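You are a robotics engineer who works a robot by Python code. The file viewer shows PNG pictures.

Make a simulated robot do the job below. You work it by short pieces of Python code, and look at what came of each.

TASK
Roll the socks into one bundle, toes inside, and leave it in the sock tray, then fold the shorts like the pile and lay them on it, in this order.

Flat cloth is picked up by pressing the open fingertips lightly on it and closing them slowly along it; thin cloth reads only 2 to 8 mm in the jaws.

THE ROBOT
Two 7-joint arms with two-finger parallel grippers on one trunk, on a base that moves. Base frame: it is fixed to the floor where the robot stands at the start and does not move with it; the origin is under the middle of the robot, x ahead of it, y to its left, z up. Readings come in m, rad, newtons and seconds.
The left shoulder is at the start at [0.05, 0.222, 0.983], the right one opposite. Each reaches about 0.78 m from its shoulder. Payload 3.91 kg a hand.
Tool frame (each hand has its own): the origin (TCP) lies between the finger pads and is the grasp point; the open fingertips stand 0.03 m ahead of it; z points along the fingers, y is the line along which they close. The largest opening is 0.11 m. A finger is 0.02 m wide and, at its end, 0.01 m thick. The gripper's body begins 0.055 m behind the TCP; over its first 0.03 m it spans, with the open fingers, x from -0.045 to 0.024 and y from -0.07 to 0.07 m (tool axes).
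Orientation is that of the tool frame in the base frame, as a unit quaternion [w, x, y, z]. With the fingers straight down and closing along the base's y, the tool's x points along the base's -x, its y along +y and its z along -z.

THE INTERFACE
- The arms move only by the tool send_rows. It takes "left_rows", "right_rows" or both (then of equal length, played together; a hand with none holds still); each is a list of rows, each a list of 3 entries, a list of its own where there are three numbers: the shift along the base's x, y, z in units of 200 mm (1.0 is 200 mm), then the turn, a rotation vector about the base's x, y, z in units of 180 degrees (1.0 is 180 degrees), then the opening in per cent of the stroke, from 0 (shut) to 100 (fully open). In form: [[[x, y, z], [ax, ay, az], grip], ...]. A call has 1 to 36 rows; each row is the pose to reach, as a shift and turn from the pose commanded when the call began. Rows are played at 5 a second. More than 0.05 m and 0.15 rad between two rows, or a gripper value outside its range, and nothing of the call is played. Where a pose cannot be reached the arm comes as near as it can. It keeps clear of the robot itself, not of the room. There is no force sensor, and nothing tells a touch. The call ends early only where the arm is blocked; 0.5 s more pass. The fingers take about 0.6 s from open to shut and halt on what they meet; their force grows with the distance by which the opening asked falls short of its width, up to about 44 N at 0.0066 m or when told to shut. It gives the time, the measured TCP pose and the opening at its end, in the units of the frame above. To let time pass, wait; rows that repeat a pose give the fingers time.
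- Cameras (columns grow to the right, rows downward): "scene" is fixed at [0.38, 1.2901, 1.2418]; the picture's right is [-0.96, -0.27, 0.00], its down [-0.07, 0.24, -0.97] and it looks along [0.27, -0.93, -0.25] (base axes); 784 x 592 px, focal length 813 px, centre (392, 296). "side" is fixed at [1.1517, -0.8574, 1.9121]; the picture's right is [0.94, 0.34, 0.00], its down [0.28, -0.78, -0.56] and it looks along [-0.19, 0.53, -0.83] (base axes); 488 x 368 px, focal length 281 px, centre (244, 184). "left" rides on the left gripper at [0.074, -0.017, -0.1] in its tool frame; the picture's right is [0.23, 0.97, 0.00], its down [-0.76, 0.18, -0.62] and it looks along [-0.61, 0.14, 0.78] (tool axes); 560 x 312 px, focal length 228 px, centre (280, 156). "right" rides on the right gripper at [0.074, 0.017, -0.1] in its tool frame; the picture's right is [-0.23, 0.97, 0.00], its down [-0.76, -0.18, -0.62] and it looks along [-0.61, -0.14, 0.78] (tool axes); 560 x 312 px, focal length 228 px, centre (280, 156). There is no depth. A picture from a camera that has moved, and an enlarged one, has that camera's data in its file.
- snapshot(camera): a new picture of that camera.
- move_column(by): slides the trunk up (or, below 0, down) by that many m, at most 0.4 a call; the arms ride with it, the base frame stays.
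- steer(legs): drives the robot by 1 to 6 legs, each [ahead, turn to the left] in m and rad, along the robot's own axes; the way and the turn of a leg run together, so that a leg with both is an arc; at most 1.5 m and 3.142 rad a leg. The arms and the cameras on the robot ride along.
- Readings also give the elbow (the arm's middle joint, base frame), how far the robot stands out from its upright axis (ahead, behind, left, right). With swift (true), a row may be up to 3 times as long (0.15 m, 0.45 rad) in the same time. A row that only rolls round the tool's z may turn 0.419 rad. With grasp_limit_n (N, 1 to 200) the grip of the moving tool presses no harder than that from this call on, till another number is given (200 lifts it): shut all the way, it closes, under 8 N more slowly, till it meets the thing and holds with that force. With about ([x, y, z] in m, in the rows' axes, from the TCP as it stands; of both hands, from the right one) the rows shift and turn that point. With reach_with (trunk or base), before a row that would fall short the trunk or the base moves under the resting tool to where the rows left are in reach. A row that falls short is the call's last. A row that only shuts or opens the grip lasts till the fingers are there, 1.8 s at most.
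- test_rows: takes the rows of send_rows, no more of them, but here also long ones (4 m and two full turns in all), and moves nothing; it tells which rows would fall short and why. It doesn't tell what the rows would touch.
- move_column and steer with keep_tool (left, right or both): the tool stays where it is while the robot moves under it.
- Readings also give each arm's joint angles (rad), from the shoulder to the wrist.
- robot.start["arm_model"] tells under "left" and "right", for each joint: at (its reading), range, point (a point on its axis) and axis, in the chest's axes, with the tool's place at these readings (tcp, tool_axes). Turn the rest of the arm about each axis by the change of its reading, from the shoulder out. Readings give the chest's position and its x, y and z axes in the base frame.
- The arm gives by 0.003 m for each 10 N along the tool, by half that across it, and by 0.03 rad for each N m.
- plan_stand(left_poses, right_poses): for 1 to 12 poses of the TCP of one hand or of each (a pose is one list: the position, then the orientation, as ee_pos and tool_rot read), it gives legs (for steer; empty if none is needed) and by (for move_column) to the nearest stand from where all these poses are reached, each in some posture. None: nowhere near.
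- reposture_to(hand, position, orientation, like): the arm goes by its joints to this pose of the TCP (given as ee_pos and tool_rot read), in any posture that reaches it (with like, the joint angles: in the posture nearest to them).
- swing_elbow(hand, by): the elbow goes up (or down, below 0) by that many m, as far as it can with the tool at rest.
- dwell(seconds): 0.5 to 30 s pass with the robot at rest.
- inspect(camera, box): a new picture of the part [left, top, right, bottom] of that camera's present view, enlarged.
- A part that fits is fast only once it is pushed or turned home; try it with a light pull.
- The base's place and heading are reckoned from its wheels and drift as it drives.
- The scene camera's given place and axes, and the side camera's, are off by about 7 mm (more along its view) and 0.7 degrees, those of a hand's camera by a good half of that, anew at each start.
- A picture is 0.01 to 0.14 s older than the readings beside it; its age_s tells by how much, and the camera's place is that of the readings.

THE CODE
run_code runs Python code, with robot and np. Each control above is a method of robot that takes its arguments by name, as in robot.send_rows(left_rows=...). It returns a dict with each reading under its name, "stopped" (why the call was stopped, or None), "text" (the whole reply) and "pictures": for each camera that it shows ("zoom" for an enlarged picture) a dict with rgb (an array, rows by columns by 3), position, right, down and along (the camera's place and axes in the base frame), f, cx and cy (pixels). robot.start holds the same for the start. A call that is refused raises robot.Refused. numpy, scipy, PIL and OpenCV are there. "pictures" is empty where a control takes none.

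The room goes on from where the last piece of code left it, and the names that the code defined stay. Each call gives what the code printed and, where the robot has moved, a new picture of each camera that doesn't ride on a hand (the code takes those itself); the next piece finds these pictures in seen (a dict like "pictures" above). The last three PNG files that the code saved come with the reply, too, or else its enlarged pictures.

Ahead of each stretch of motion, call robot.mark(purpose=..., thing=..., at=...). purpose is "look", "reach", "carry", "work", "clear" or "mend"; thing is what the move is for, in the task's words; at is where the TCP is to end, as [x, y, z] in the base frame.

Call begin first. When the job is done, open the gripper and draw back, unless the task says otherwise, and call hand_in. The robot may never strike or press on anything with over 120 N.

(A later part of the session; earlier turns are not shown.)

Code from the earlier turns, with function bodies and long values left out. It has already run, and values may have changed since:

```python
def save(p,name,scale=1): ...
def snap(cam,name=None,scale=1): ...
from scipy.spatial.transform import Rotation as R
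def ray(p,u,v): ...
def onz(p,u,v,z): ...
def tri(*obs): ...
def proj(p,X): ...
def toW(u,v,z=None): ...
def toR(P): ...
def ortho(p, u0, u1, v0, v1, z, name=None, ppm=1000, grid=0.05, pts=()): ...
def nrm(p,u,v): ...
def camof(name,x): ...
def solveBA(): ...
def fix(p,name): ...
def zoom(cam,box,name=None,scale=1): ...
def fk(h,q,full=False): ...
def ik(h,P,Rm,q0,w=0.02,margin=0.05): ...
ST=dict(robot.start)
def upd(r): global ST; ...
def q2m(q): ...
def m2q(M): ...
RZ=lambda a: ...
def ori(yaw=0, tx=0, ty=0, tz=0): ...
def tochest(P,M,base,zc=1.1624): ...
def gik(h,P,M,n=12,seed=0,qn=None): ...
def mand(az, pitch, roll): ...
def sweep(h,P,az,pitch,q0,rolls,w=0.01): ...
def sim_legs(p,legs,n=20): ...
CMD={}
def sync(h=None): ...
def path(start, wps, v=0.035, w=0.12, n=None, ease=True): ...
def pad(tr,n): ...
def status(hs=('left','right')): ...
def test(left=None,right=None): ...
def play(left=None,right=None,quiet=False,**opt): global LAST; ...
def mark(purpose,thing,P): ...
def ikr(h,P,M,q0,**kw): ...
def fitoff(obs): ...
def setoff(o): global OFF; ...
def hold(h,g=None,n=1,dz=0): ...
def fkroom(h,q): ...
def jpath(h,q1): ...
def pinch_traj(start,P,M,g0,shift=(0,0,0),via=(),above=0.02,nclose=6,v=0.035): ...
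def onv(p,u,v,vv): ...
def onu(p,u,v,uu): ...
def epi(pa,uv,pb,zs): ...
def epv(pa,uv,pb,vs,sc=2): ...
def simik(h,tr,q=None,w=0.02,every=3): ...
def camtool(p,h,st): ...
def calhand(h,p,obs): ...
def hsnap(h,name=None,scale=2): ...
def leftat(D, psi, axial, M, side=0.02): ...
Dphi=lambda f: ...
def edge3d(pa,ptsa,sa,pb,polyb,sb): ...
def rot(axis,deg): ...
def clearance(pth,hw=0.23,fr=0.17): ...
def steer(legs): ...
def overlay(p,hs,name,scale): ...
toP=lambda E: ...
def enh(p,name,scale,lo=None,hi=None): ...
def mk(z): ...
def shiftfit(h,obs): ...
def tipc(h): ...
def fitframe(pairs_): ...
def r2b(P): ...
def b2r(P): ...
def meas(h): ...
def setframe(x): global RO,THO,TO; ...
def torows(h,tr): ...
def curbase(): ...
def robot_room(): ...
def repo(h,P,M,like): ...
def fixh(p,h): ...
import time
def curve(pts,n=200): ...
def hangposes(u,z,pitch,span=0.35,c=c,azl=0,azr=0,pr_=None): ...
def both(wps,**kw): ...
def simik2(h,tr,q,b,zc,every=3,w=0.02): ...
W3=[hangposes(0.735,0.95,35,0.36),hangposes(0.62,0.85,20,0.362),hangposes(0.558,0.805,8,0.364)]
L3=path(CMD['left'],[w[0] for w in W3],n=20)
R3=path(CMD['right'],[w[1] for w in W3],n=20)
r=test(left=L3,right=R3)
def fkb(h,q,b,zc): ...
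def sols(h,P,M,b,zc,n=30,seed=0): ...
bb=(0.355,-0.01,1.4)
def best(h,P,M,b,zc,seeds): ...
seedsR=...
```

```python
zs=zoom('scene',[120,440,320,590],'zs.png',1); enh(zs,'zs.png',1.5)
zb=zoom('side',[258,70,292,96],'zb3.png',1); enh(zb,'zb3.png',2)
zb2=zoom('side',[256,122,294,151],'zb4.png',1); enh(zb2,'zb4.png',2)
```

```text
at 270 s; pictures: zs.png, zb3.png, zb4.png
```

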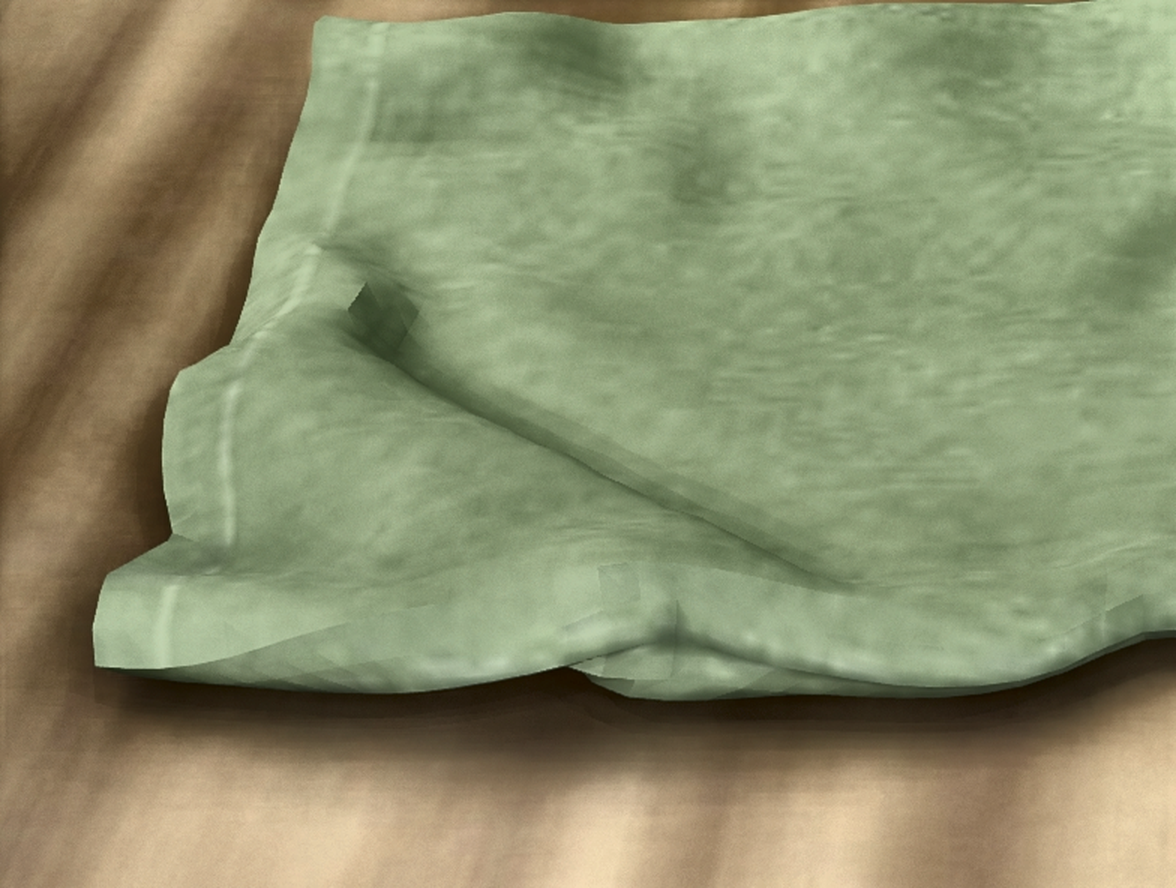

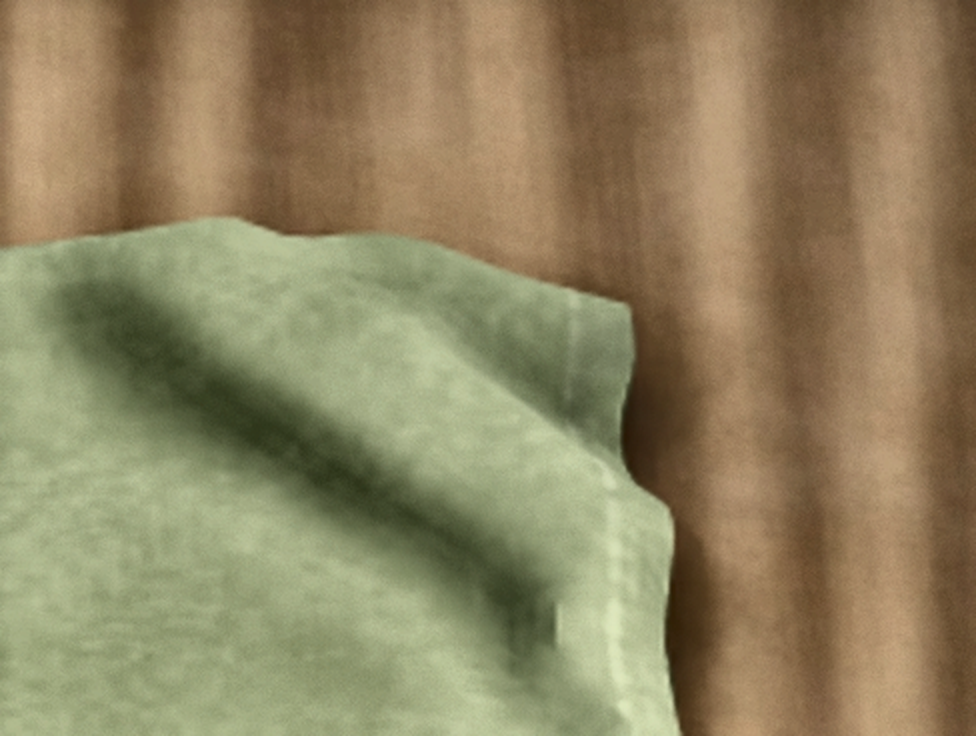

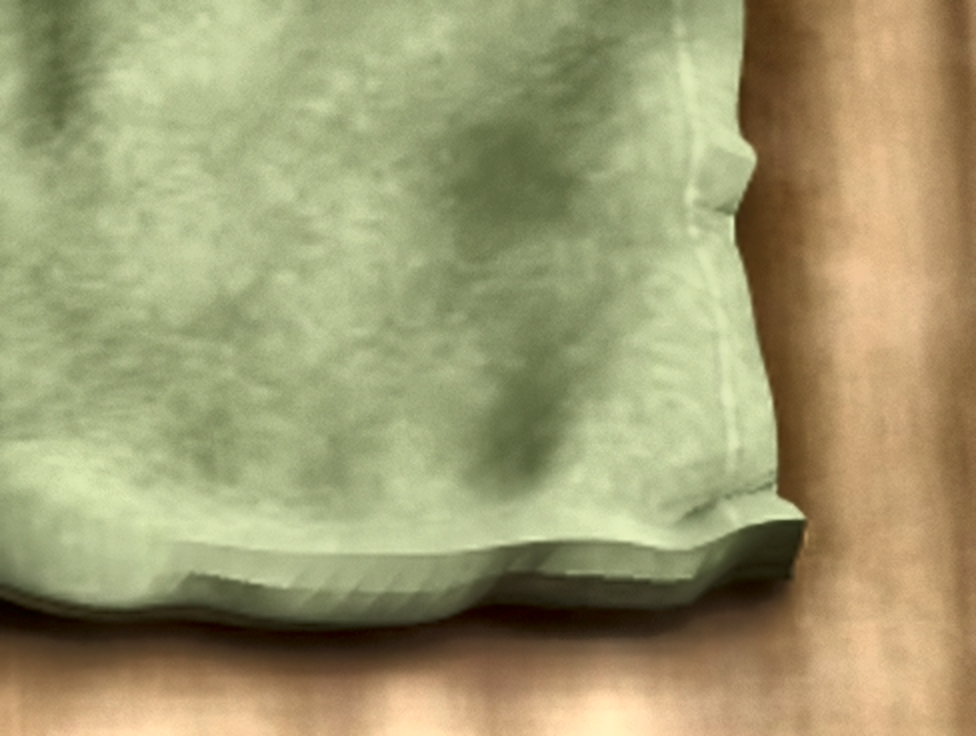

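```python
for a,b in [((97,620),(630,305)),((105,578),(633,340)),((178,372),(672,515)),((620,590),(225,218)),((400,660),(400,236))]:
    r=tri((zs,a[0]/1.5,a[1]/1.5),(zb,b[0]/2,b[1]/2)); print(toR(r[0]).round(3),r[1])
print(toR(onz(zs,97/1.5,668/1.5,0.784)).round(3))
for x,y,z in [(805,520,0.803),(790,578,0.79),(330,630,0.79)]: print(toR(onz(zb2,x/2,y/2,z)).round(3))
qL=np.array(ST['left_joint angles']); qR=np.array(ST['right_joint angles'])
GL=meas('left')[0]; print(GL)
seedsF=[[1.3,0.3,-1.2,0.6,1.3,-0.9,-2.8],[1.3,0.3,-1.2,0.6,-1.5,0.9,0.3],[1.2,0.3,-0.8,0.8,0.7,-1.0,0.5],[1.2,0.3,-1.2,0.6,1.3,-0.9,2.8],[1,0,-0.2,0.8,0,-1,2.9]]
for B,hd in [((0.255,0.10),40),((0.255,0.10),30),((0.255,0.10),50),((0.27,0.12),35)]:
  for zc in (1.16,1.08):
    b=(B[0],B[1],hd)
    for p in (70,60,50):
        M=mand(0,p,0); tip=np.array([0.985,0.335,0.786]); q,e,ea=best('right',tip-0.03*M[:,2],M,b,zc,seedsF)
        if e<0.002: print(B,hd,zc,'far pinch pitch',p,q.round(2)); break
    for p in (30,45):
        M=mand(0,p,0); q,e,ea=ik('left',*tochest(np.array([0.555,0.252,0.815]),M,b,zc),qL,w=0.005)
        print('    near',p,q.round(2),round(e,3),round(ea,3))
```

```text
[1.012 0.342 0.794] [0.0001, 0.0001]
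[1.013 0.33  0.794] [0.0008, 0.0008]
[1.015 0.263 0.798] [0.0, 0.0]
[0.921 0.358 0.806] [0.0003, 0.0003]
[0.959 0.363 0.797] [0.0022, 0.0022]
[1.013 0.34  0.784]
[ 1.012 -0.191  0.803]
[ 1.01  -0.195  0.79 ]
[ 0.913 -0.209  0.79 ]
[0.55390922 0.2514278  0.80671763]
(0.255, 0.1) 40 1.16 far pinch pitch 50 [ 1.22  0.03 -1.62  0.14 -2.26  0.82  1.2 ]
    near 30 [ 0.93  0.32 -1.96  2.   -0.33 -1.15 -1.58] 0.0 0.0
    near 45 [ 1.03  0.27 -1.89  2.02  0.11 -1.19 -1.74] 0.0 0.0
(0.255, 0.1) 40 1.08 far pinch pitch 60 [ 1.38  0.13 -1.45  0.29  0.99 -1.09 -2.15]
    near 30 [ 1.07  0.33 -1.87  2.21 -0.12 -1.29 -1.67] 0.0 0.0
    near 45 [ 1.14  0.28 -1.74  2.19  0.31 -1.35 -1.82] 0.0 0.0
    near 30 [ 0.86  0.46 -1.92  2.09 -0.4  -1.26 -1.55] 0.0 0.0
    near 45 [ 0.98  0.42 -1.87  2.12  0.03 -1.3  -1.67] 0.0 0.0
    near 30 [ 1.    0.47 -1.84  2.31 -0.2  -1.41 -1.65] 0.0 0.0
    near 45 [ 1.09  0.43 -1.73  2.3   0.24 -1.46 -1.73] 0.0 0.0
(0.255, 0.1) 50 1.16 far pinch pitch 70 [ 1.27  0.29 -1.47  0.14 -1.89  1.03  0.82]
    near 30 [ 0.99  0.18 -2.    1.91 -0.27 -1.03 -1.6 ] 0.0 0.0
    near 45 [ 1.08  0.12 -1.92  1.91  0.19 -1.09 -1.81] 0.0 0.0
(0.255, 0.1) 50 1.08 far pinch pitch 70 [ 1.35  0.51 -1.35  0.58  1.08 -1.27 -2.14]
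    near 30 [ 1.14  0.18 -1.9   2.11 -0.05 -1.17 -1.69] 0.0 0.0
    near 45 [ 1.17  0.13 -1.76  2.08  0.37 -1.25 -1.9 ] 0.0 0.0
(0.27, 0.12) 35 1.16 far pinch pitch 50 [ 1.21  0.03 -1.57  0.3   0.75 -0.88 -1.87]
    near 30 [ 0.84  0.36 -1.94  2.07 -0.41 -1.27 -1.59] 0.0 0.0
    near 45 [ 0.94  0.32 -1.87  2.1   0.03 -1.32 -1.71] 0.0 0.0
(0.27, 0.12) 35 1.08 far pinch pitch 60 [ 1.37  0.12 -1.45  0.43  0.95 -1.13 -2.09]
    near 30 [ 0.97  0.35 -1.85  2.29 -0.21 -1.44 -1.69] 0.0 0.0
    near 45 [ 1.05  0.3  -1.73  2.28  0.23 -1.5  -1.77] 0.0 0.0
at 270 s; pictures: none, as the robot has not moved
```

```python
def hyp(pose,b,zc):
    P,M,g=pose; Pc,Mc=tochest(P,M,b,zc); bn,zn=curbase(); Rb=RZ(bn[2])
    return (Rb@Pc+np.array([bn[0],bn[1],zn]),Rb@Mc,g)
def ride(pose,B,deg):
    P,M,g=pose; o=np.array([B[0],B[1],0]); return (RZ(deg)@(P-o)+o,RZ(deg)@M,g)
print(mand(0,0,90).round(2),mand(0,0,-90).round(2))
B=(0.265,0.10); h0=42; h1=11; h2=0; ZC=1.09
N0=(np.array([0.555,0.252,0.815]),mand(0,35,0),0)
N1=(np.array([0.555,0.19,0.925]),mand(14,35,85),0)
N2=ride(N1,B,h1-h0); N2b=ride(N2,B,h2-h1)
N3=(np.array([0.55,-0.108,0.825]),mand(-22,55,180),0)
F0=(np.array([0.975,0.335,0.786])-0.03*mand(0,60,0)[:,2],mand(0,60,0),0)
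F1=(np.array([0.965,0.28,0.965]),mand(14,45,0),0)
F2=ride(F1,B,h1-h0)
F3=(np.array([0.96,-0.18,0.835]),mand(0,50,0),0)
print(N2[0],N2b[0],F2[0])
q=qL
for nm,pz,hd in [('N0',N0,h0),('N1',N1,h0),('N2',N2,h1),('N2k',N2,h2),('N3',N3,h2)]:
    q,e,ea=ik('left',*tochest(pz[0],pz[1],(B[0],B[1],hd),ZC),q,w=0.005); print(nm,q.round(2),round(e,3),round(ea,3),fkb('left',q,(B[0],B[1],hd),ZC)[2][[3,5]].round(2).tolist())
q=np.array([1.37,0.12,-1.45,0.43,0.95,-1.13,-2.09])
for nm,pz,hd in [('F0',F0,h0),('F1',F1,h0),('F2',F2,h1),('F2k',F2,h2),('F3',F3,h2)]:
    q,e,ea=ik('right',*tochest(pz[0],pz[1],(B[0],B[1],hd),ZC),q,w=0.005); print(nm,q.round(2),round(e,3),round(ea,3),fkb('right',q,(B[0],B[1],hd),ZC)[2][[3,5]].round(2).tolist())
```

```text
[[ 0.  0.  1.]
 [-1. -0.  0.]
 [ 0. -1.  0.]] [[ 0.  0.  1.]
 [ 1. -0.  0.]
 [ 0.  1.  0.]]
[0.55993194 0.02778402 0.925     ] [ 0.54073375 -0.02716484  0.925     ] [ 0.95772396 -0.10623654  0.965     ]
N0 [ 1.09  0.3  -1.87  2.2  -0.01 -1.29 -1.71] 0.0 0.0 [[0.3, 0.52, 0.95], [0.4, 0.25, 0.92]]
N1 [ 1.66 -0.21 -1.82  2.22  0.6  -1.71 -2.62] 0.0 0.0 [[0.42, 0.43, 1.11], [0.4, 0.15, 1.03]]
N2 [ 1.66 -0.21 -1.82  2.22  0.6  -1.71 -2.62] 0.0 0.0 [[0.57, 0.3, 1.11], [0.41, 0.07, 1.03]]
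N2k [ 1.65 -0.11 -1.83  2.31  0.63 -1.85 -2.51] 0.0 0.0 [[0.61, 0.27, 1.11], [0.41, 0.07, 1.03]]
N3 [ 2.22 -0.35 -2.39  1.96 -0.02 -0.3  -2.95] 0.064 0.552 [[0.54, 0.21, 1.24], [0.54, 0.06, 0.99]]
F0 [ 1.33  0.35 -1.46  0.69  0.92 -1.19 -1.93] 0.0 0.0 [[0.71, 0.09, 1.02], [0.86, 0.34, 0.98]]
F1 [ 1.5   0.78 -1.43  1.39  0.8  -1.3  -1.98] 0.0 0.0 [[0.75, -0.03, 1.08], [0.83, 0.25, 1.1]]
F2 [ 1.5   0.78 -1.43  1.39  0.8  -1.3  -1.98] 0.0 0.0 [[0.61, -0.26, 1.08], [0.83, -0.07, 1.1]]
F2k [ 1.52  0.44 -1.44  1.12  0.81 -1.22 -2.07] 0.0 0.0 [[0.59, -0.23, 1.08], [0.83, -0.07, 1.1]]
F3 [ 1.29  0.58 -1.42  0.96  1.04 -0.81 -2.6 ] 0.0 0.0 [[0.57, -0.27, 1.02], [0.84, -0.18, 0.98]]
at 270 s; pictures: none, as the robot has not moved
```

```python
B=(0.255,0.10)
q2=np.array([1.65,-0.11,-1.83,2.31,0.63,-1.85,-2.51])
for hd in (8,0,-5):
  for ZC in (1.09,1.16):
    out=[]
    for az in (-10,-25,-40):
        for p in (25,40,55):
            for roll in (120,105,90):
                M=mand(az,p,roll); q,e,ea=ik('left',*tochest(np.array([0.55,-0.10,0.84]),M,(B[0],B[1],hd),ZC),q2,w=0.005,margin=0.08)
                if e<0.002 and ea<0.02: out.append((az,p,roll,q.round(2).tolist())); break
    print(hd,ZC); [print('  ',o) for o in out]
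```

```text
8 1.09
   (-40, 25, 90, [1.31, -0.32, -2.04, 1.84, 0.03, -1.33, -2.92])
8 1.16
   (-40, 25, 90, [1.12, -0.32, -2.17, 1.67, -0.14, -1.25, -2.88])
0 1.09
   (-25, 25, 90, [1.14, -0.32, -1.96, 1.79, 0.01, -1.7, -2.92])
   (-40, 25, 90, [1.46, -0.32, -2.12, 1.9, 0.13, -1.43, -2.71])
   (-40, 40, 90, [1.57, -0.31, -2.01, 1.88, 0.5, -1.28, -2.84])
0 1.16
   (-25, 25, 90, [1.0, -0.32, -2.1, 1.62, -0.11, -1.6, -2.85])
   (-25, 40, 90, [1.1, -0.32, -1.99, 1.65, 0.23, -1.53, -2.92])
   (-40, 25, 105, [1.28, -0.32, -2.27, 1.74, -0.05, -1.37, -2.92])
   (-40, 40, 90, [1.37, -0.32, -2.14, 1.75, 0.32, -1.24, -2.83])
-5 1.09
   (-10, 55, 90, [1.16, -0.32, -1.65, 1.66, 0.59, -1.82, -2.92])
   (-25, 25, 90, [1.27, -0.32, -2.02, 1.82, 0.14, -1.76, -2.76])
   (-25, 40, 90, [1.43, -0.32, -1.94, 1.83, 0.52, -1.61, -2.75])
   (-25, 55, 90, [1.47, -0.29, -1.83, 1.76, 0.82, -1.49, -2.9])
   (-40, 25, 105, [1.55, -0.32, -2.18, 1.95, 0.19, -1.48, -2.84])
   (-40, 40, 105, [1.71, -0.32, -2.09, 1.93, 0.56, -1.26, -2.92])
   (-40, 55, 90, [1.75, -0.28, -1.99, 1.84, 0.93, -1.11, -2.92])
-5 1.16
   (-10, 25, 90, [0.78, -0.32, -1.92, 1.49, -0.26, -1.82, -2.92])
   (-10, 40, 90, [0.91, -0.32, -1.85, 1.55, 0.1, -1.78, -2.9])
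   (-10, 55, 90, [1.07, -0.32, -1.8, 1.55, 0.51, -1.68, -2.87])
   (-25, 25, 90, [1.11, -0.32, -2.15, 1.66, 0.0, -1.66, -2.71])
   (-25, 40, 90, [1.24, -0.32, -2.07, 1.7, 0.35, -1.54, -2.74])
   (-25, 55, 90, [1.35, -0.31, -1.99, 1.66, 0.7, -1.39, -2.84])
   (-40, 25, 105, [1.34, -0.32, -2.31, 1.78, 0.02, -1.44, -2.84])
   (-40, 40, 105, [1.47, -0.32, -2.21, 1.8, 0.37, -1.25, -2.92])
   (-40, 55, 90, [1.51, -0.29, -2.09, 1.73, 0.73, -1.12, -2.92])
at 270 s; pictures: none, as the robot has not moved
```

```python
b0,zc0=curbase(); print(b0,zc0)
h0=50; h2=2; d_=0.12
B=(b0[0]+d_*np.cos(np.radians(h0)),b0[1]+d_*np.sin(np.radians(h0))); print(B)
ZC=zc0
N0=(np.array([0.555,0.252,0.818]),mand(0,32,0),0)
N1=(np.array([0.555,0.197,0.912]),mand(12,30,85),0)
N2=ride(N1,B,h2-h0); print(N2[0])
N3=(np.array([0.548,-0.105,0.845]),mand(-33,30,95),0)
MF=mand(3,56,180)
F0=(np.array([0.978,0.335,0.786])-0.03*MF[:,2],MF,0)
F1=(np.array([0.925,0.03,1.04]),mand(10,45,180),0)
M3=rot([1,0,0],35)@mand(0,50,180) if False else R.from_rotvec([np.radians(35),0,0]).as_matrix()@mand(0,50,180)
F3=(np.array([0.975,-0.18,0.825])-0.03*M3[:,2],M3,0)
q=qL
for nm,pz,bb_ in [('N0a',N0,b0),('N0b',N0,(b0[0],b0[1],h0)),('N0',N0,(*B,h0)),('N1',N1,(*B,h0)),('N3',N3,(*B,h2))]:
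    q,e,ea=ik('left',*tochest(pz[0],pz[1],bb_,ZC),q,w=0.005,margin=0.02); print(nm,q.round(2),round(e,3),round(ea,3))
q=np.array([1.2,0.3,-1.3,0.6,0.7,-1.1,1.2])
for nm,pz,hd in [('F0',F0,h0),('F1',F1,h0),('F1k',F1,h2),('F3',F3,h2)]:
    q,e,ea=ik('right',*tochest(pz[0],pz[1],(*B,hd),ZC),q,w=0.005,margin=0.02); print(nm,q.round(2),round(e,3),round(ea,3))
Lh=[N0,hyp(N0,(b0[0],b0[1],h0),ZC),hyp(N0,(*B,h0),ZC),hyp(N1,(*B,h0),ZC),hyp(N3,(*B,h2),ZC)]
up=lambda p,dz:(p[0]+[0,0,dz],p[1],p[2])
Rh=[(np.array([0.50,-0.14,0.95]),mand(0,30,180),0.03),hyp(up(F0,0.1),(*B,h0),ZC),hyp(F0,(*B,h0),ZC),hyp(F1,(*B,h0),ZC),hyp(F3,(*B,h2),ZC)]
r=test(left=Lh,right=Rh)
```

```text
(np.float64(0.17892191247223), np.float64(-0.013207335012087528), np.float64(1.3125417396023478)) 1.1658176306053527
(np.float64(0.2560564256346147), np.float64(0.07871799816218983))
[ 0.54398938 -0.06429426  0.912     ]
N0a [ 0.85  1.18 -1.85  2.19 -0.48 -1.08 -1.23] 0.0 0.0
N0b [ 1.19  0.2  -1.97  1.59 -0.07 -0.62 -1.59] 0.0 0.0
N0 [ 1.06  0.21 -2.03  1.91 -0.21 -0.99 -1.58] 0.0 0.0
N1 [ 1.59 -0.3  -2.18  2.07  0.25 -1.48 -2.48] 0.0 0.0
N3 [ 1.3  -0.38 -2.24  1.75  0.13 -1.44 -2.74] 0.0 0.0
F0 [ 1.13  0.44 -1.3   0.65  0.68 -1.04  1.25] 0.0 0.0
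F1 [ 1.24  1.79 -1.26  2.06  0.92 -1.13  1.16] 0.0 0.0
F1k [ 1.49  0.33 -1.4   1.23  0.88 -1.12  0.85] 0.0 0.0
F3 [ 0.99  0.46 -0.73  0.56  1.58 -0.75 -0.19] 0.0 0.0
right hand would fall short: row 1, 2 (row 1: joint 4 at its end (1 is at the shoulder); short by 0.035 m and 0.087 rad; another posture of the arm reaches the last pose; with reach_with the robot looks for a place from which the rows are in reach)
at 270 s; pictures: scene, side
```

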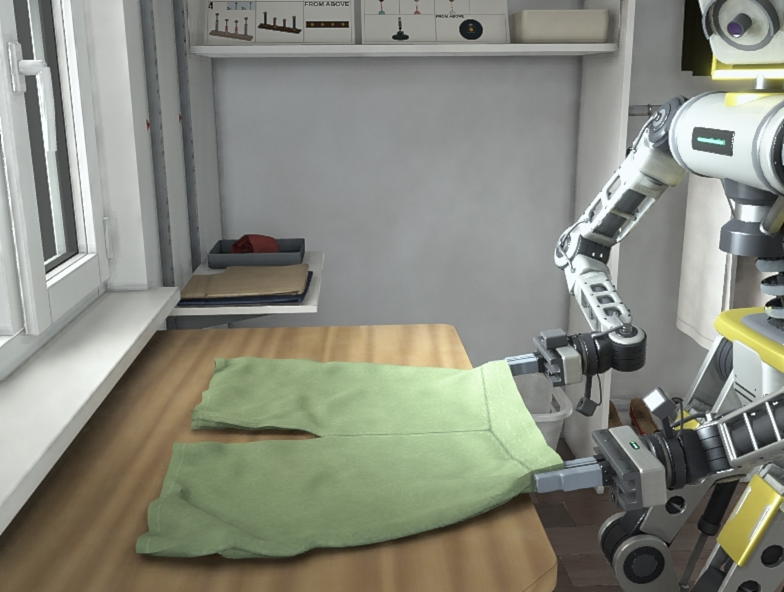

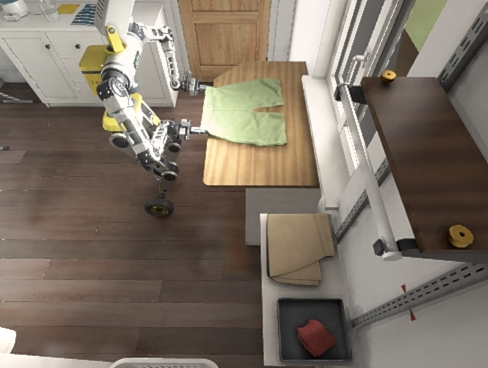

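```python
PR,MR,_=CMD['right']
Fpre=(F0[0]-0.07*MF[:,2]+np.array([0,0,0.05]),MF,0.05)
Fh=hyp(Fpre,(*B,h0),ZC); print(Fh[0])
trR=[(PR,MR,0.012),(PR+[-0.004,0,-0.002],MR,0.02)]
trR+=path(trR[-1],[(PR+[-0.04,-0.003,-0.004],MR,0.02),(np.array([0.505,-0.19,0.83]),mand(-8,14,180),0.03),(np.array([0.60,-0.29,0.89]),mand(-25,32,180),0.04),Fh],v=0.035)
trL=[CMD['left']]*6+path(CMD['left'],[N0],n=10)
print(len(trR)); simik('right',trR)
r=test(left=pad(trL,len(trR)),right=trR)
if 'every row' in r['text']:
    mark('reach','shorts (left hem corner)',F0[0])
    play(left=trL,right=trR)
```

```text
[ 0.80895939 -0.34627217  0.91890376]
18
0 [ 0.45  0.6  -1.69  1.9  -1.04 -1.54  1.86] 0.0 0.0
3 [ 0.38  0.61 -1.74  1.94 -1.11 -1.62  1.85] 0.0 0.0
6 [ 0.41  0.9  -1.63  2.23 -0.87 -1.65  1.85] 0.0 0.0
9 [ 0.61  1.07 -1.36  2.32 -0.25 -1.58  1.77] 0.0 0.0
12 [ 0.8   1.02 -1.16  2.06  0.24 -1.52  1.62] 0.0 0.0
15 [ 1.01  0.78 -1.07  1.52  0.52 -1.5   1.39] 0.0 0.0
17 [ 1.12  0.61 -1.05  1.17  0.57 -1.46  1.28] 0.0 0.0
right hand would fall short: row 4, 5 (row 4: the arm would meet the robot's body; short by 0.005 m and 0.0 rad; another posture of the arm reaches the last pose; with reach_with the robot looks for a place from which the rows are in reach)
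at 270 s; pictures: scene, side
```

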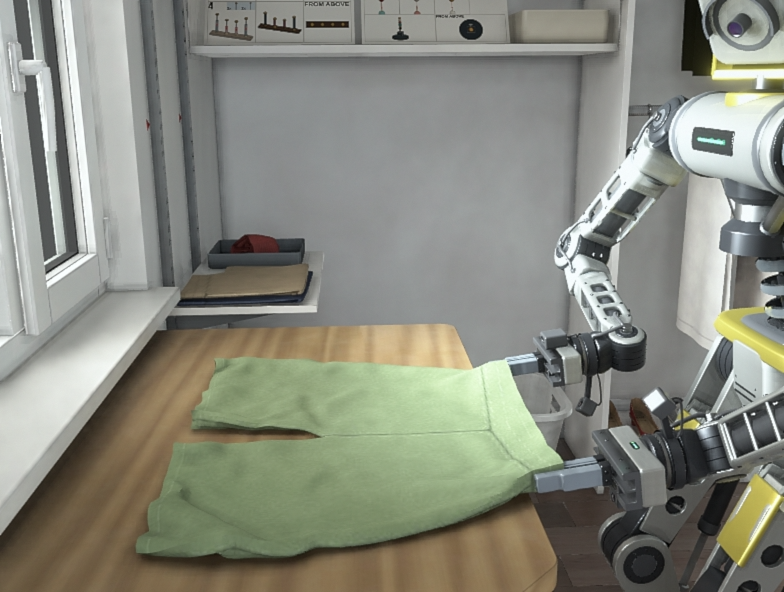

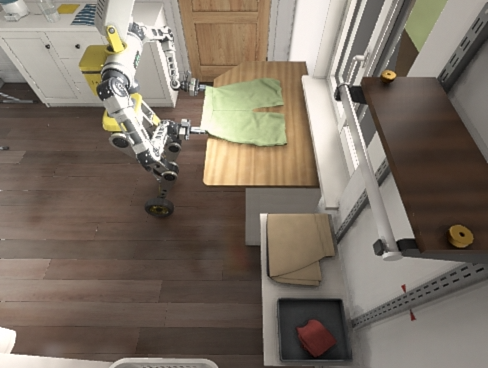

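```python
def tippose(tip,M,g): return (np.array(tip)-0.03*M[:,2],M,g)
print(PR+0.03*MR[:,2])
for az,p in [(10,20),(15,28),(25,25)]:
    trR=[(PR,MR,0.012),(PR,MR,0.02)]
    trR+=path(trR[-1],[tippose([0.533,-0.112,0.803],mand(az,p,180),0.02),tippose([0.535,-0.19,0.825],mand(az-8,p+6,180),0.03),(np.array([0.61,-0.29,0.89]),mand(-22,38,180),0.04),Fh],v=0.035)
    r=test(left=pad(trL,len(trR)),right=trR)
    if 'every row' in r['text']: print(az,p,len(trR)); break
print(np.array([t[0]+0.03*t[1][:,2] for t in trR[:9]]).round(3))
```

```text
[ 0.56988322 -0.112       0.80332992]
every row is in reach
10 20 19
[[ 0.57  -0.112  0.803]
 [ 0.57  -0.112  0.803]
 [ 0.562 -0.111  0.803]
 [ 0.544 -0.111  0.802]
 [ 0.533 -0.112  0.803]
 [ 0.533 -0.133  0.809]
 [ 0.534 -0.174  0.82 ]
 [ 0.538 -0.205  0.83 ]
 [ 0.553 -0.233  0.842]]
at 270 s; pictures: scene, side
```

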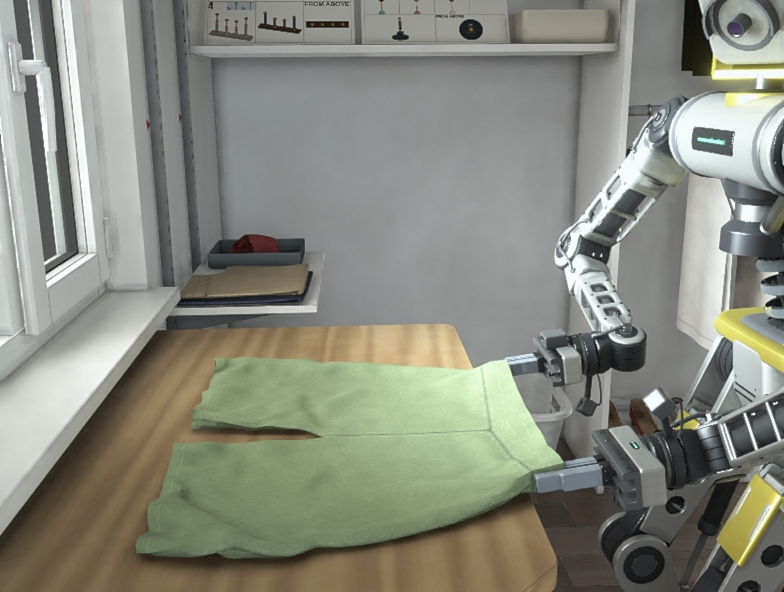

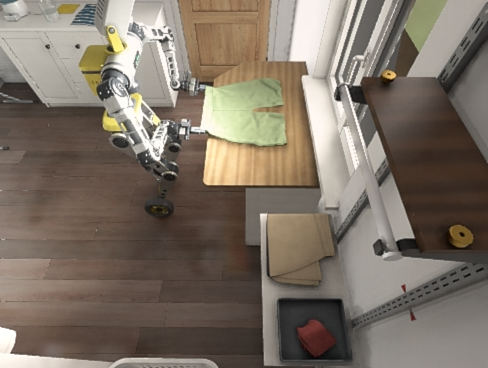

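```python
for az,p in [(12,24),(18,28),(25,28)]:
    trR=[(PR,MR,0.012),(PR,MR,0.02)]
    trR+=path(trR[-1],[tippose([0.525,-0.112,0.801],mand(az,p,180),0.02),tippose([0.528,-0.19,0.825],mand(az-8,p+4,180),0.03),(np.array([0.61,-0.29,0.89]),mand(-22,38,180),0.04),Fh],v=0.035)
    r=test(left=pad(trL,len(trR)),right=trR)
    if 'every row' in r['text']: break
if 'every row' in r['text']:
    mark('reach','shorts (left hem corner)',F0[0])
    play(left=trL,right=trR)
    zo=zoom('side',[190,55,320,165]); ortho(zo,0.45,1.15,-0.35,0.5,0.787,'or.png',ppm=1000)
```

```text
every row is in reach
left P [0.5539 0.2518 0.8179] err [-1.1 -0.2 -0.1] ang 0.3 grip 0.0022 q [ 0.81  1.19 -1.81  2.2  -0.49 -1.07 -1.25]
right P [ 0.8092 -0.346   0.9196] err [0.2 0.3 0.7] ang 0.2 grip 0.0499 q [ 1.18  0.63 -1.16  1.17  0.65 -1.44  1.32]
t 274.7 chest [ 0.179 -0.013  1.165]
at 275 s; pictures: scene, side, or.png
```

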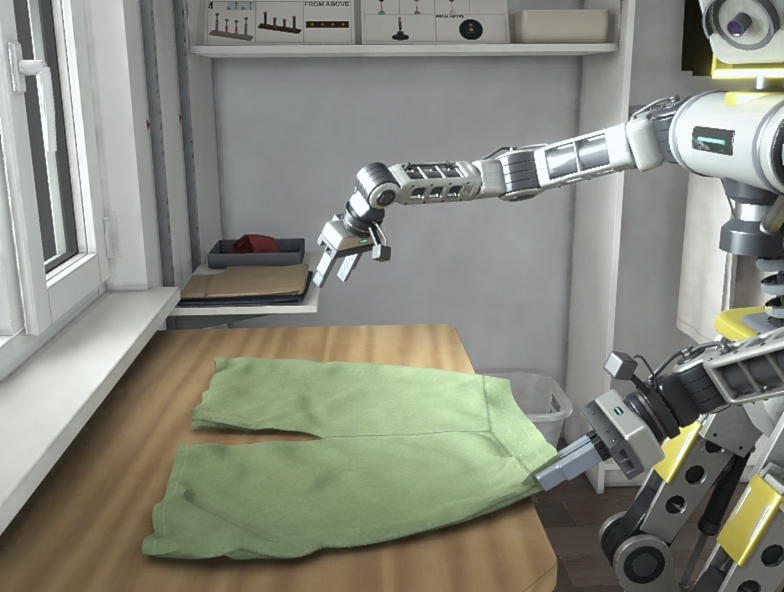

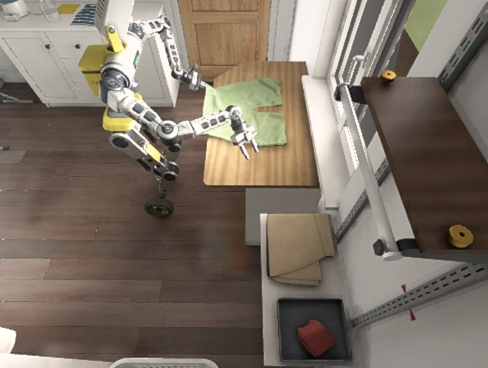

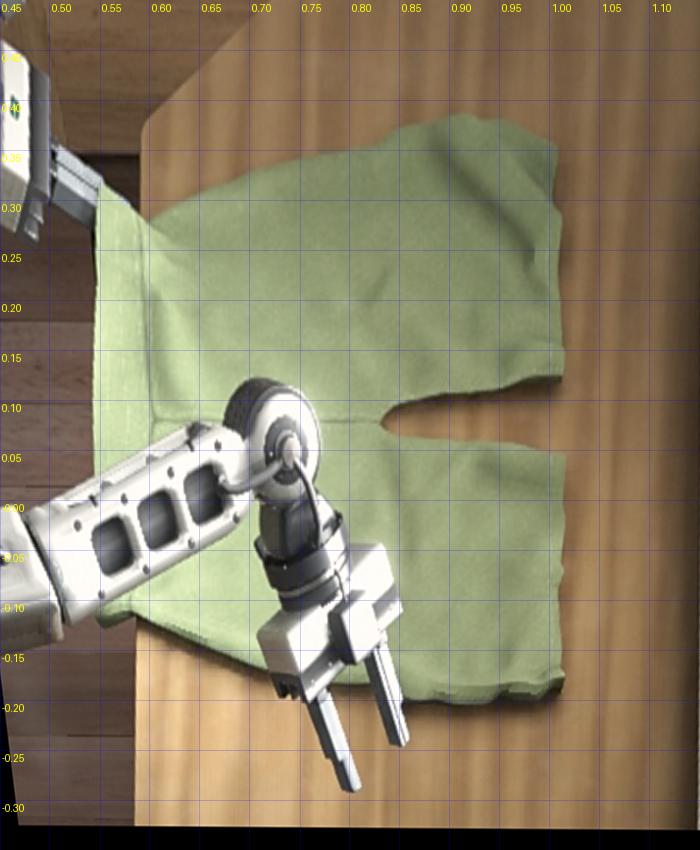

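```python
r=upd(robot.steer(legs=[[0.0,float(np.radians(h0-b0[2]))],[0.12,0.0]],keep_tool='left')); print(r['stopped'],robot_room().round(3),curbase()); status(); sync()
zs=zoom('scene',[90,300,330,520],'zs.png',1); overlay(zs,['right'],'ov1.png',1.5)
zs2=zoom('scene',[500,380,660,520],'zs2.png',1); overlay(zs2,['left'],'ov3.png',1.5)
zb=zoom('side',[245,35,300,95],'zb3.png',1); overlay(zb,['right'],'ov2.png',2)
from PIL import Image
for n in ('ov1.png','ov3.png','ov2.png'): Image.open(n).save(n)
```

```text
None [0.254 0.08  0.866] ((np.float64(0.2534155419778148), np.float64(0.07898674919663311), np.float64(49.74905712128678)), np.float64(1.1646176306053526))
left P [0.5545 0.246  0.8178] err [-0.5 -6.  -0.2] ang 0.3 grip 0.0022 q [ 0.97  0.24 -1.94  1.92 -0.22 -0.97 -1.69]
right P [0.9212 0.3283 0.9201] err [112.2 674.6   1.2] ang 48.1 grip 0.0499 q [ 1.19  0.64 -1.18  1.18  0.66 -1.44  1.33]
t 284.8 chest [0.253 0.079 1.165]
at 285 s; pictures: scene, side, ov1.png, ov3.png, ov2.png
```

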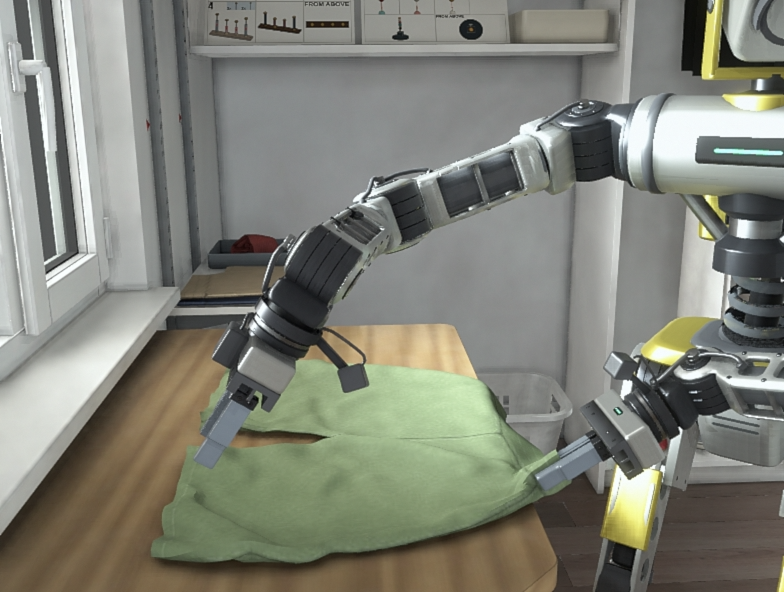

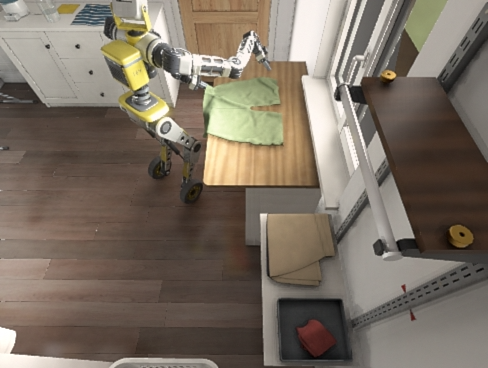

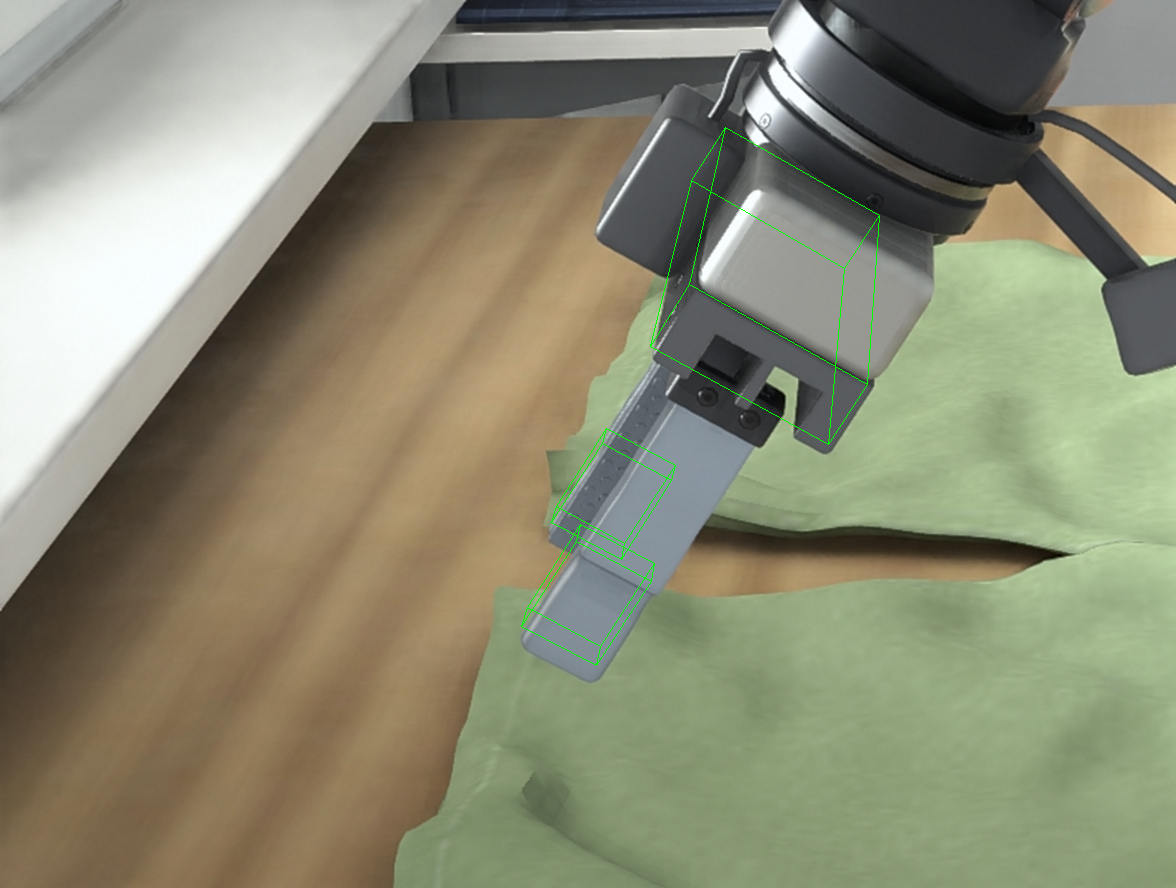

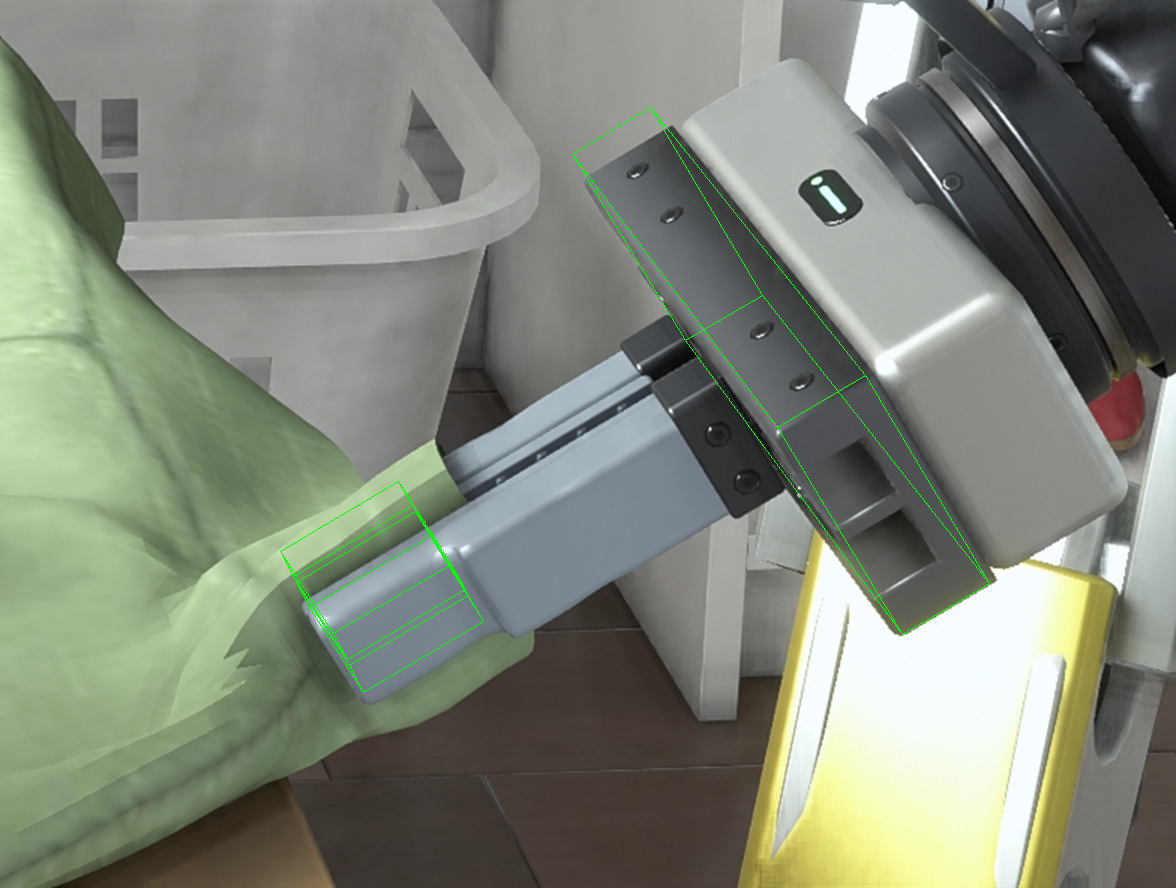

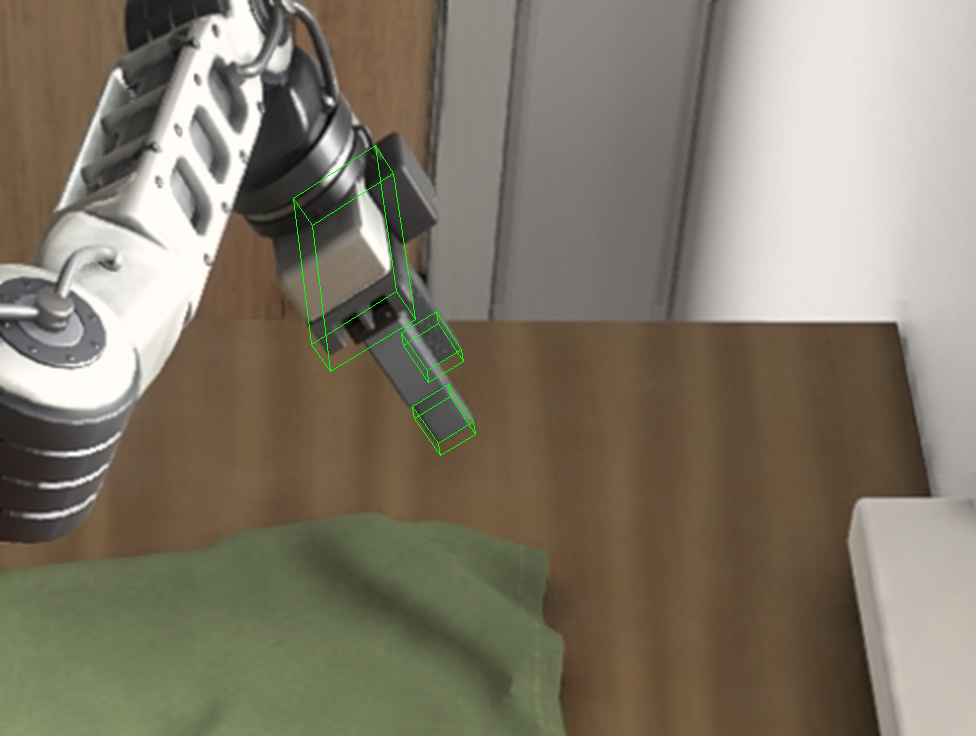

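```python
o=shiftfit('right',[(zs,1.5,(-3,18)),(zb,2,(-1,-7))])
PRm,MRm,_=meas('right'); PLm,MLm,_=meas('left')
tr_=PRm+0.03*MRm[:,2]; tl_=PLm+0.03*MLm[:,2]
x=fitframe([(tr_+o,r2b(tr_)),(tl_+np.array([0.001,0.004,-0.001]),r2b(tl_))]); setframe(x); status(); print(curbase())
zo=zoom('side',[190,55,320,165]); ortho(zo,0.45,1.15,-0.35,0.5,0.787,'or.png',ppm=1100)
zs=zoom('scene',[130,330,610,590],'zs.png',1); enh(zs,'zs.png',1.5)
pr=hsnap('right','r1.png')
```

```text
right [-0.0002  0.0076 -0.0012] [-0.2 -0.  -0.2  0. ]
frame 17.55 [-0.0012  0.0168 -0.0002] [-0.1 -0.1 -0.1  0.1  0.1  0.1]
left P [0.5554 0.2497 0.8167] err [0. 0. 0.] ang 0.0 grip 0.0022 q [ 0.97  0.24 -1.94  1.92 -0.22 -0.97 -1.69]
right P [0.9212 0.3358 0.919 ] err [0. 0. 0.] ang 0.0 grip 0.0499 q [ 1.19  0.64 -1.18  1.18  0.66 -1.44  1.33]
t 284.8 chest [0.256 0.08  1.164]
((np.float64(0.2559772500469831), np.float64(0.07962969460446209), np.float64(50.332774992243124)), np.float64(1.163503585181838))
at 285 s; pictures: or.png, zs.png, r1.png
```

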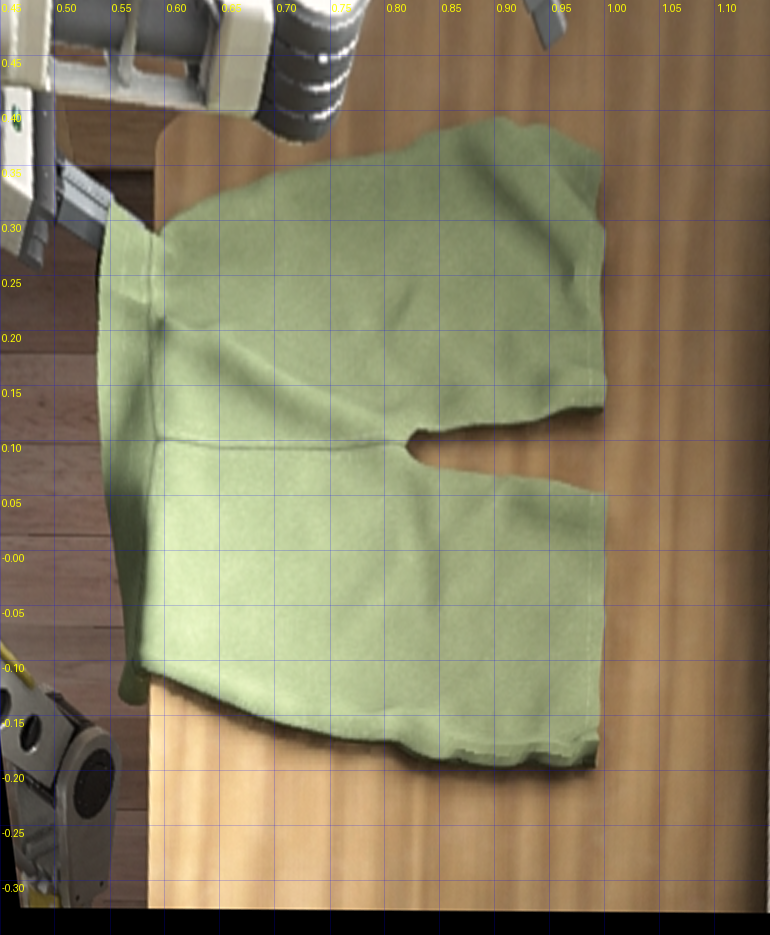

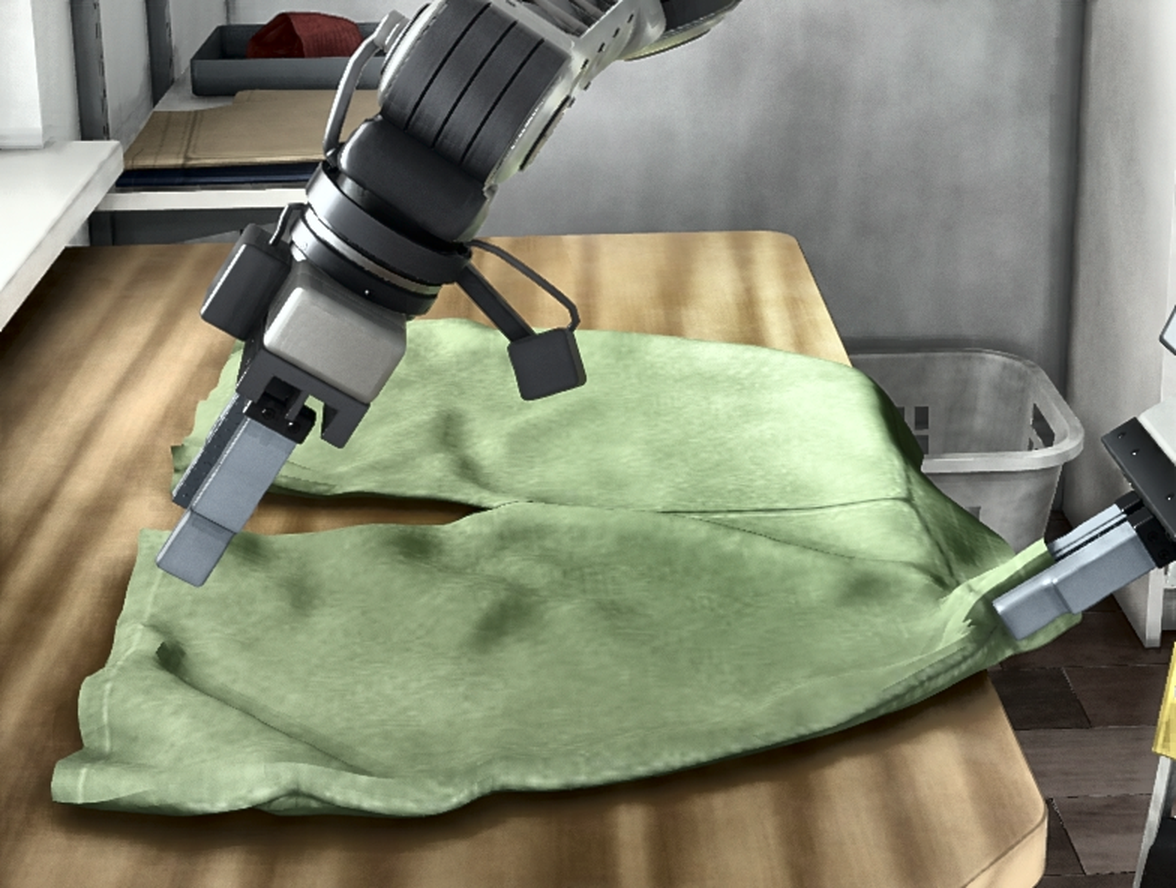

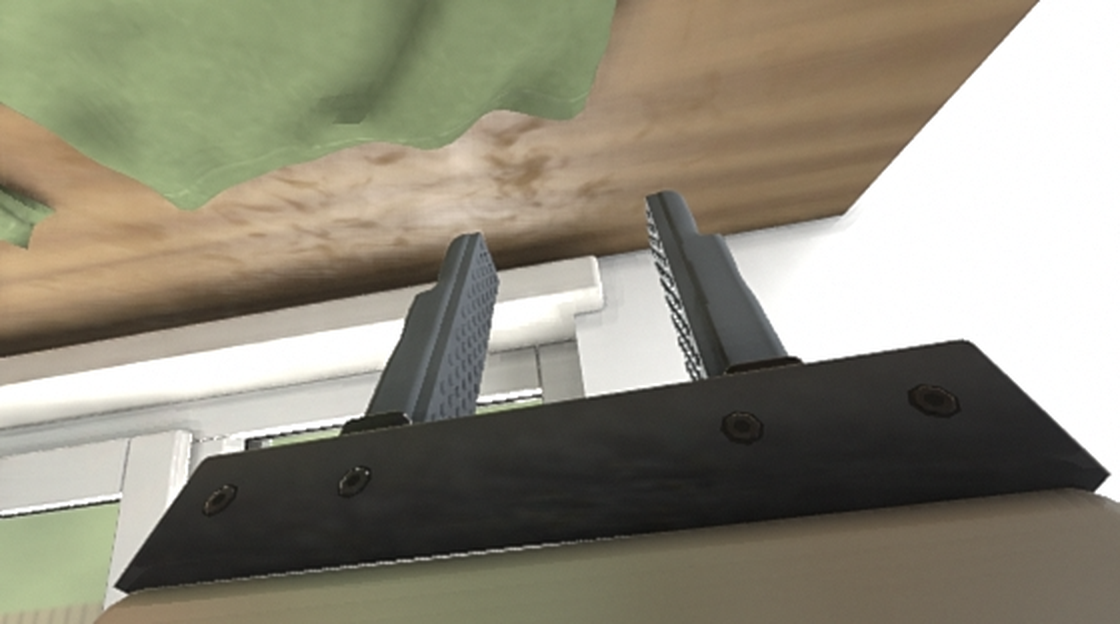

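```python
zs=zoom('scene',[130,470,290,590],'zs.png',1); enh(zs,'zs.png',1.4)
zr=fixh(zoom('right',[200,0,340,80],'zr1.png',1),'right'); enh(zr,'zr1.png',2)
zb=zoom('side',[258,70,292,96],'zb3.png',1); enh(zb,'zb3.png',2)
for p in (68,64,60,56):
    M=mand(0,p,180); print(p,ikr('right',np.array([0.965,0.35,0.786])-0.03*M[:,2],M,ST['right_joint angles']))
```

```text
68 (array([ 1.23146893,  0.21493764, -1.0713017 ,  0.15251231,  0.79012975,
       -1.04118051,  0.91698258]), np.float64(0.0025598572578583046), np.float64(0.010112946698367742))
64 (array([ 1.17596369,  0.29913221, -1.13160683,  0.37398495,  0.7351024 ,
       -1.08093959,  1.06912212]), np.float64(0.00013732116118808532), np.float64(0.0004943826269287869))
60 (array([ 1.13923352,  0.3562466 , -1.17932647,  0.52717144,  0.67063299,
       -1.09596409,  1.19472814]), np.float64(6.682198591759866e-05), np.float64(0.0002116521591154046))
56 (array([ 1.11471996,  0.38787497, -1.21830957,  0.62288248,  0.59949731,
       -1.10011414,  1.29816942]), np.float64(4.5313559501397976e-05), np.float64(0.00012142060332150342))
at 285 s; pictures: zs.png, zr1.png, zb3.png
```

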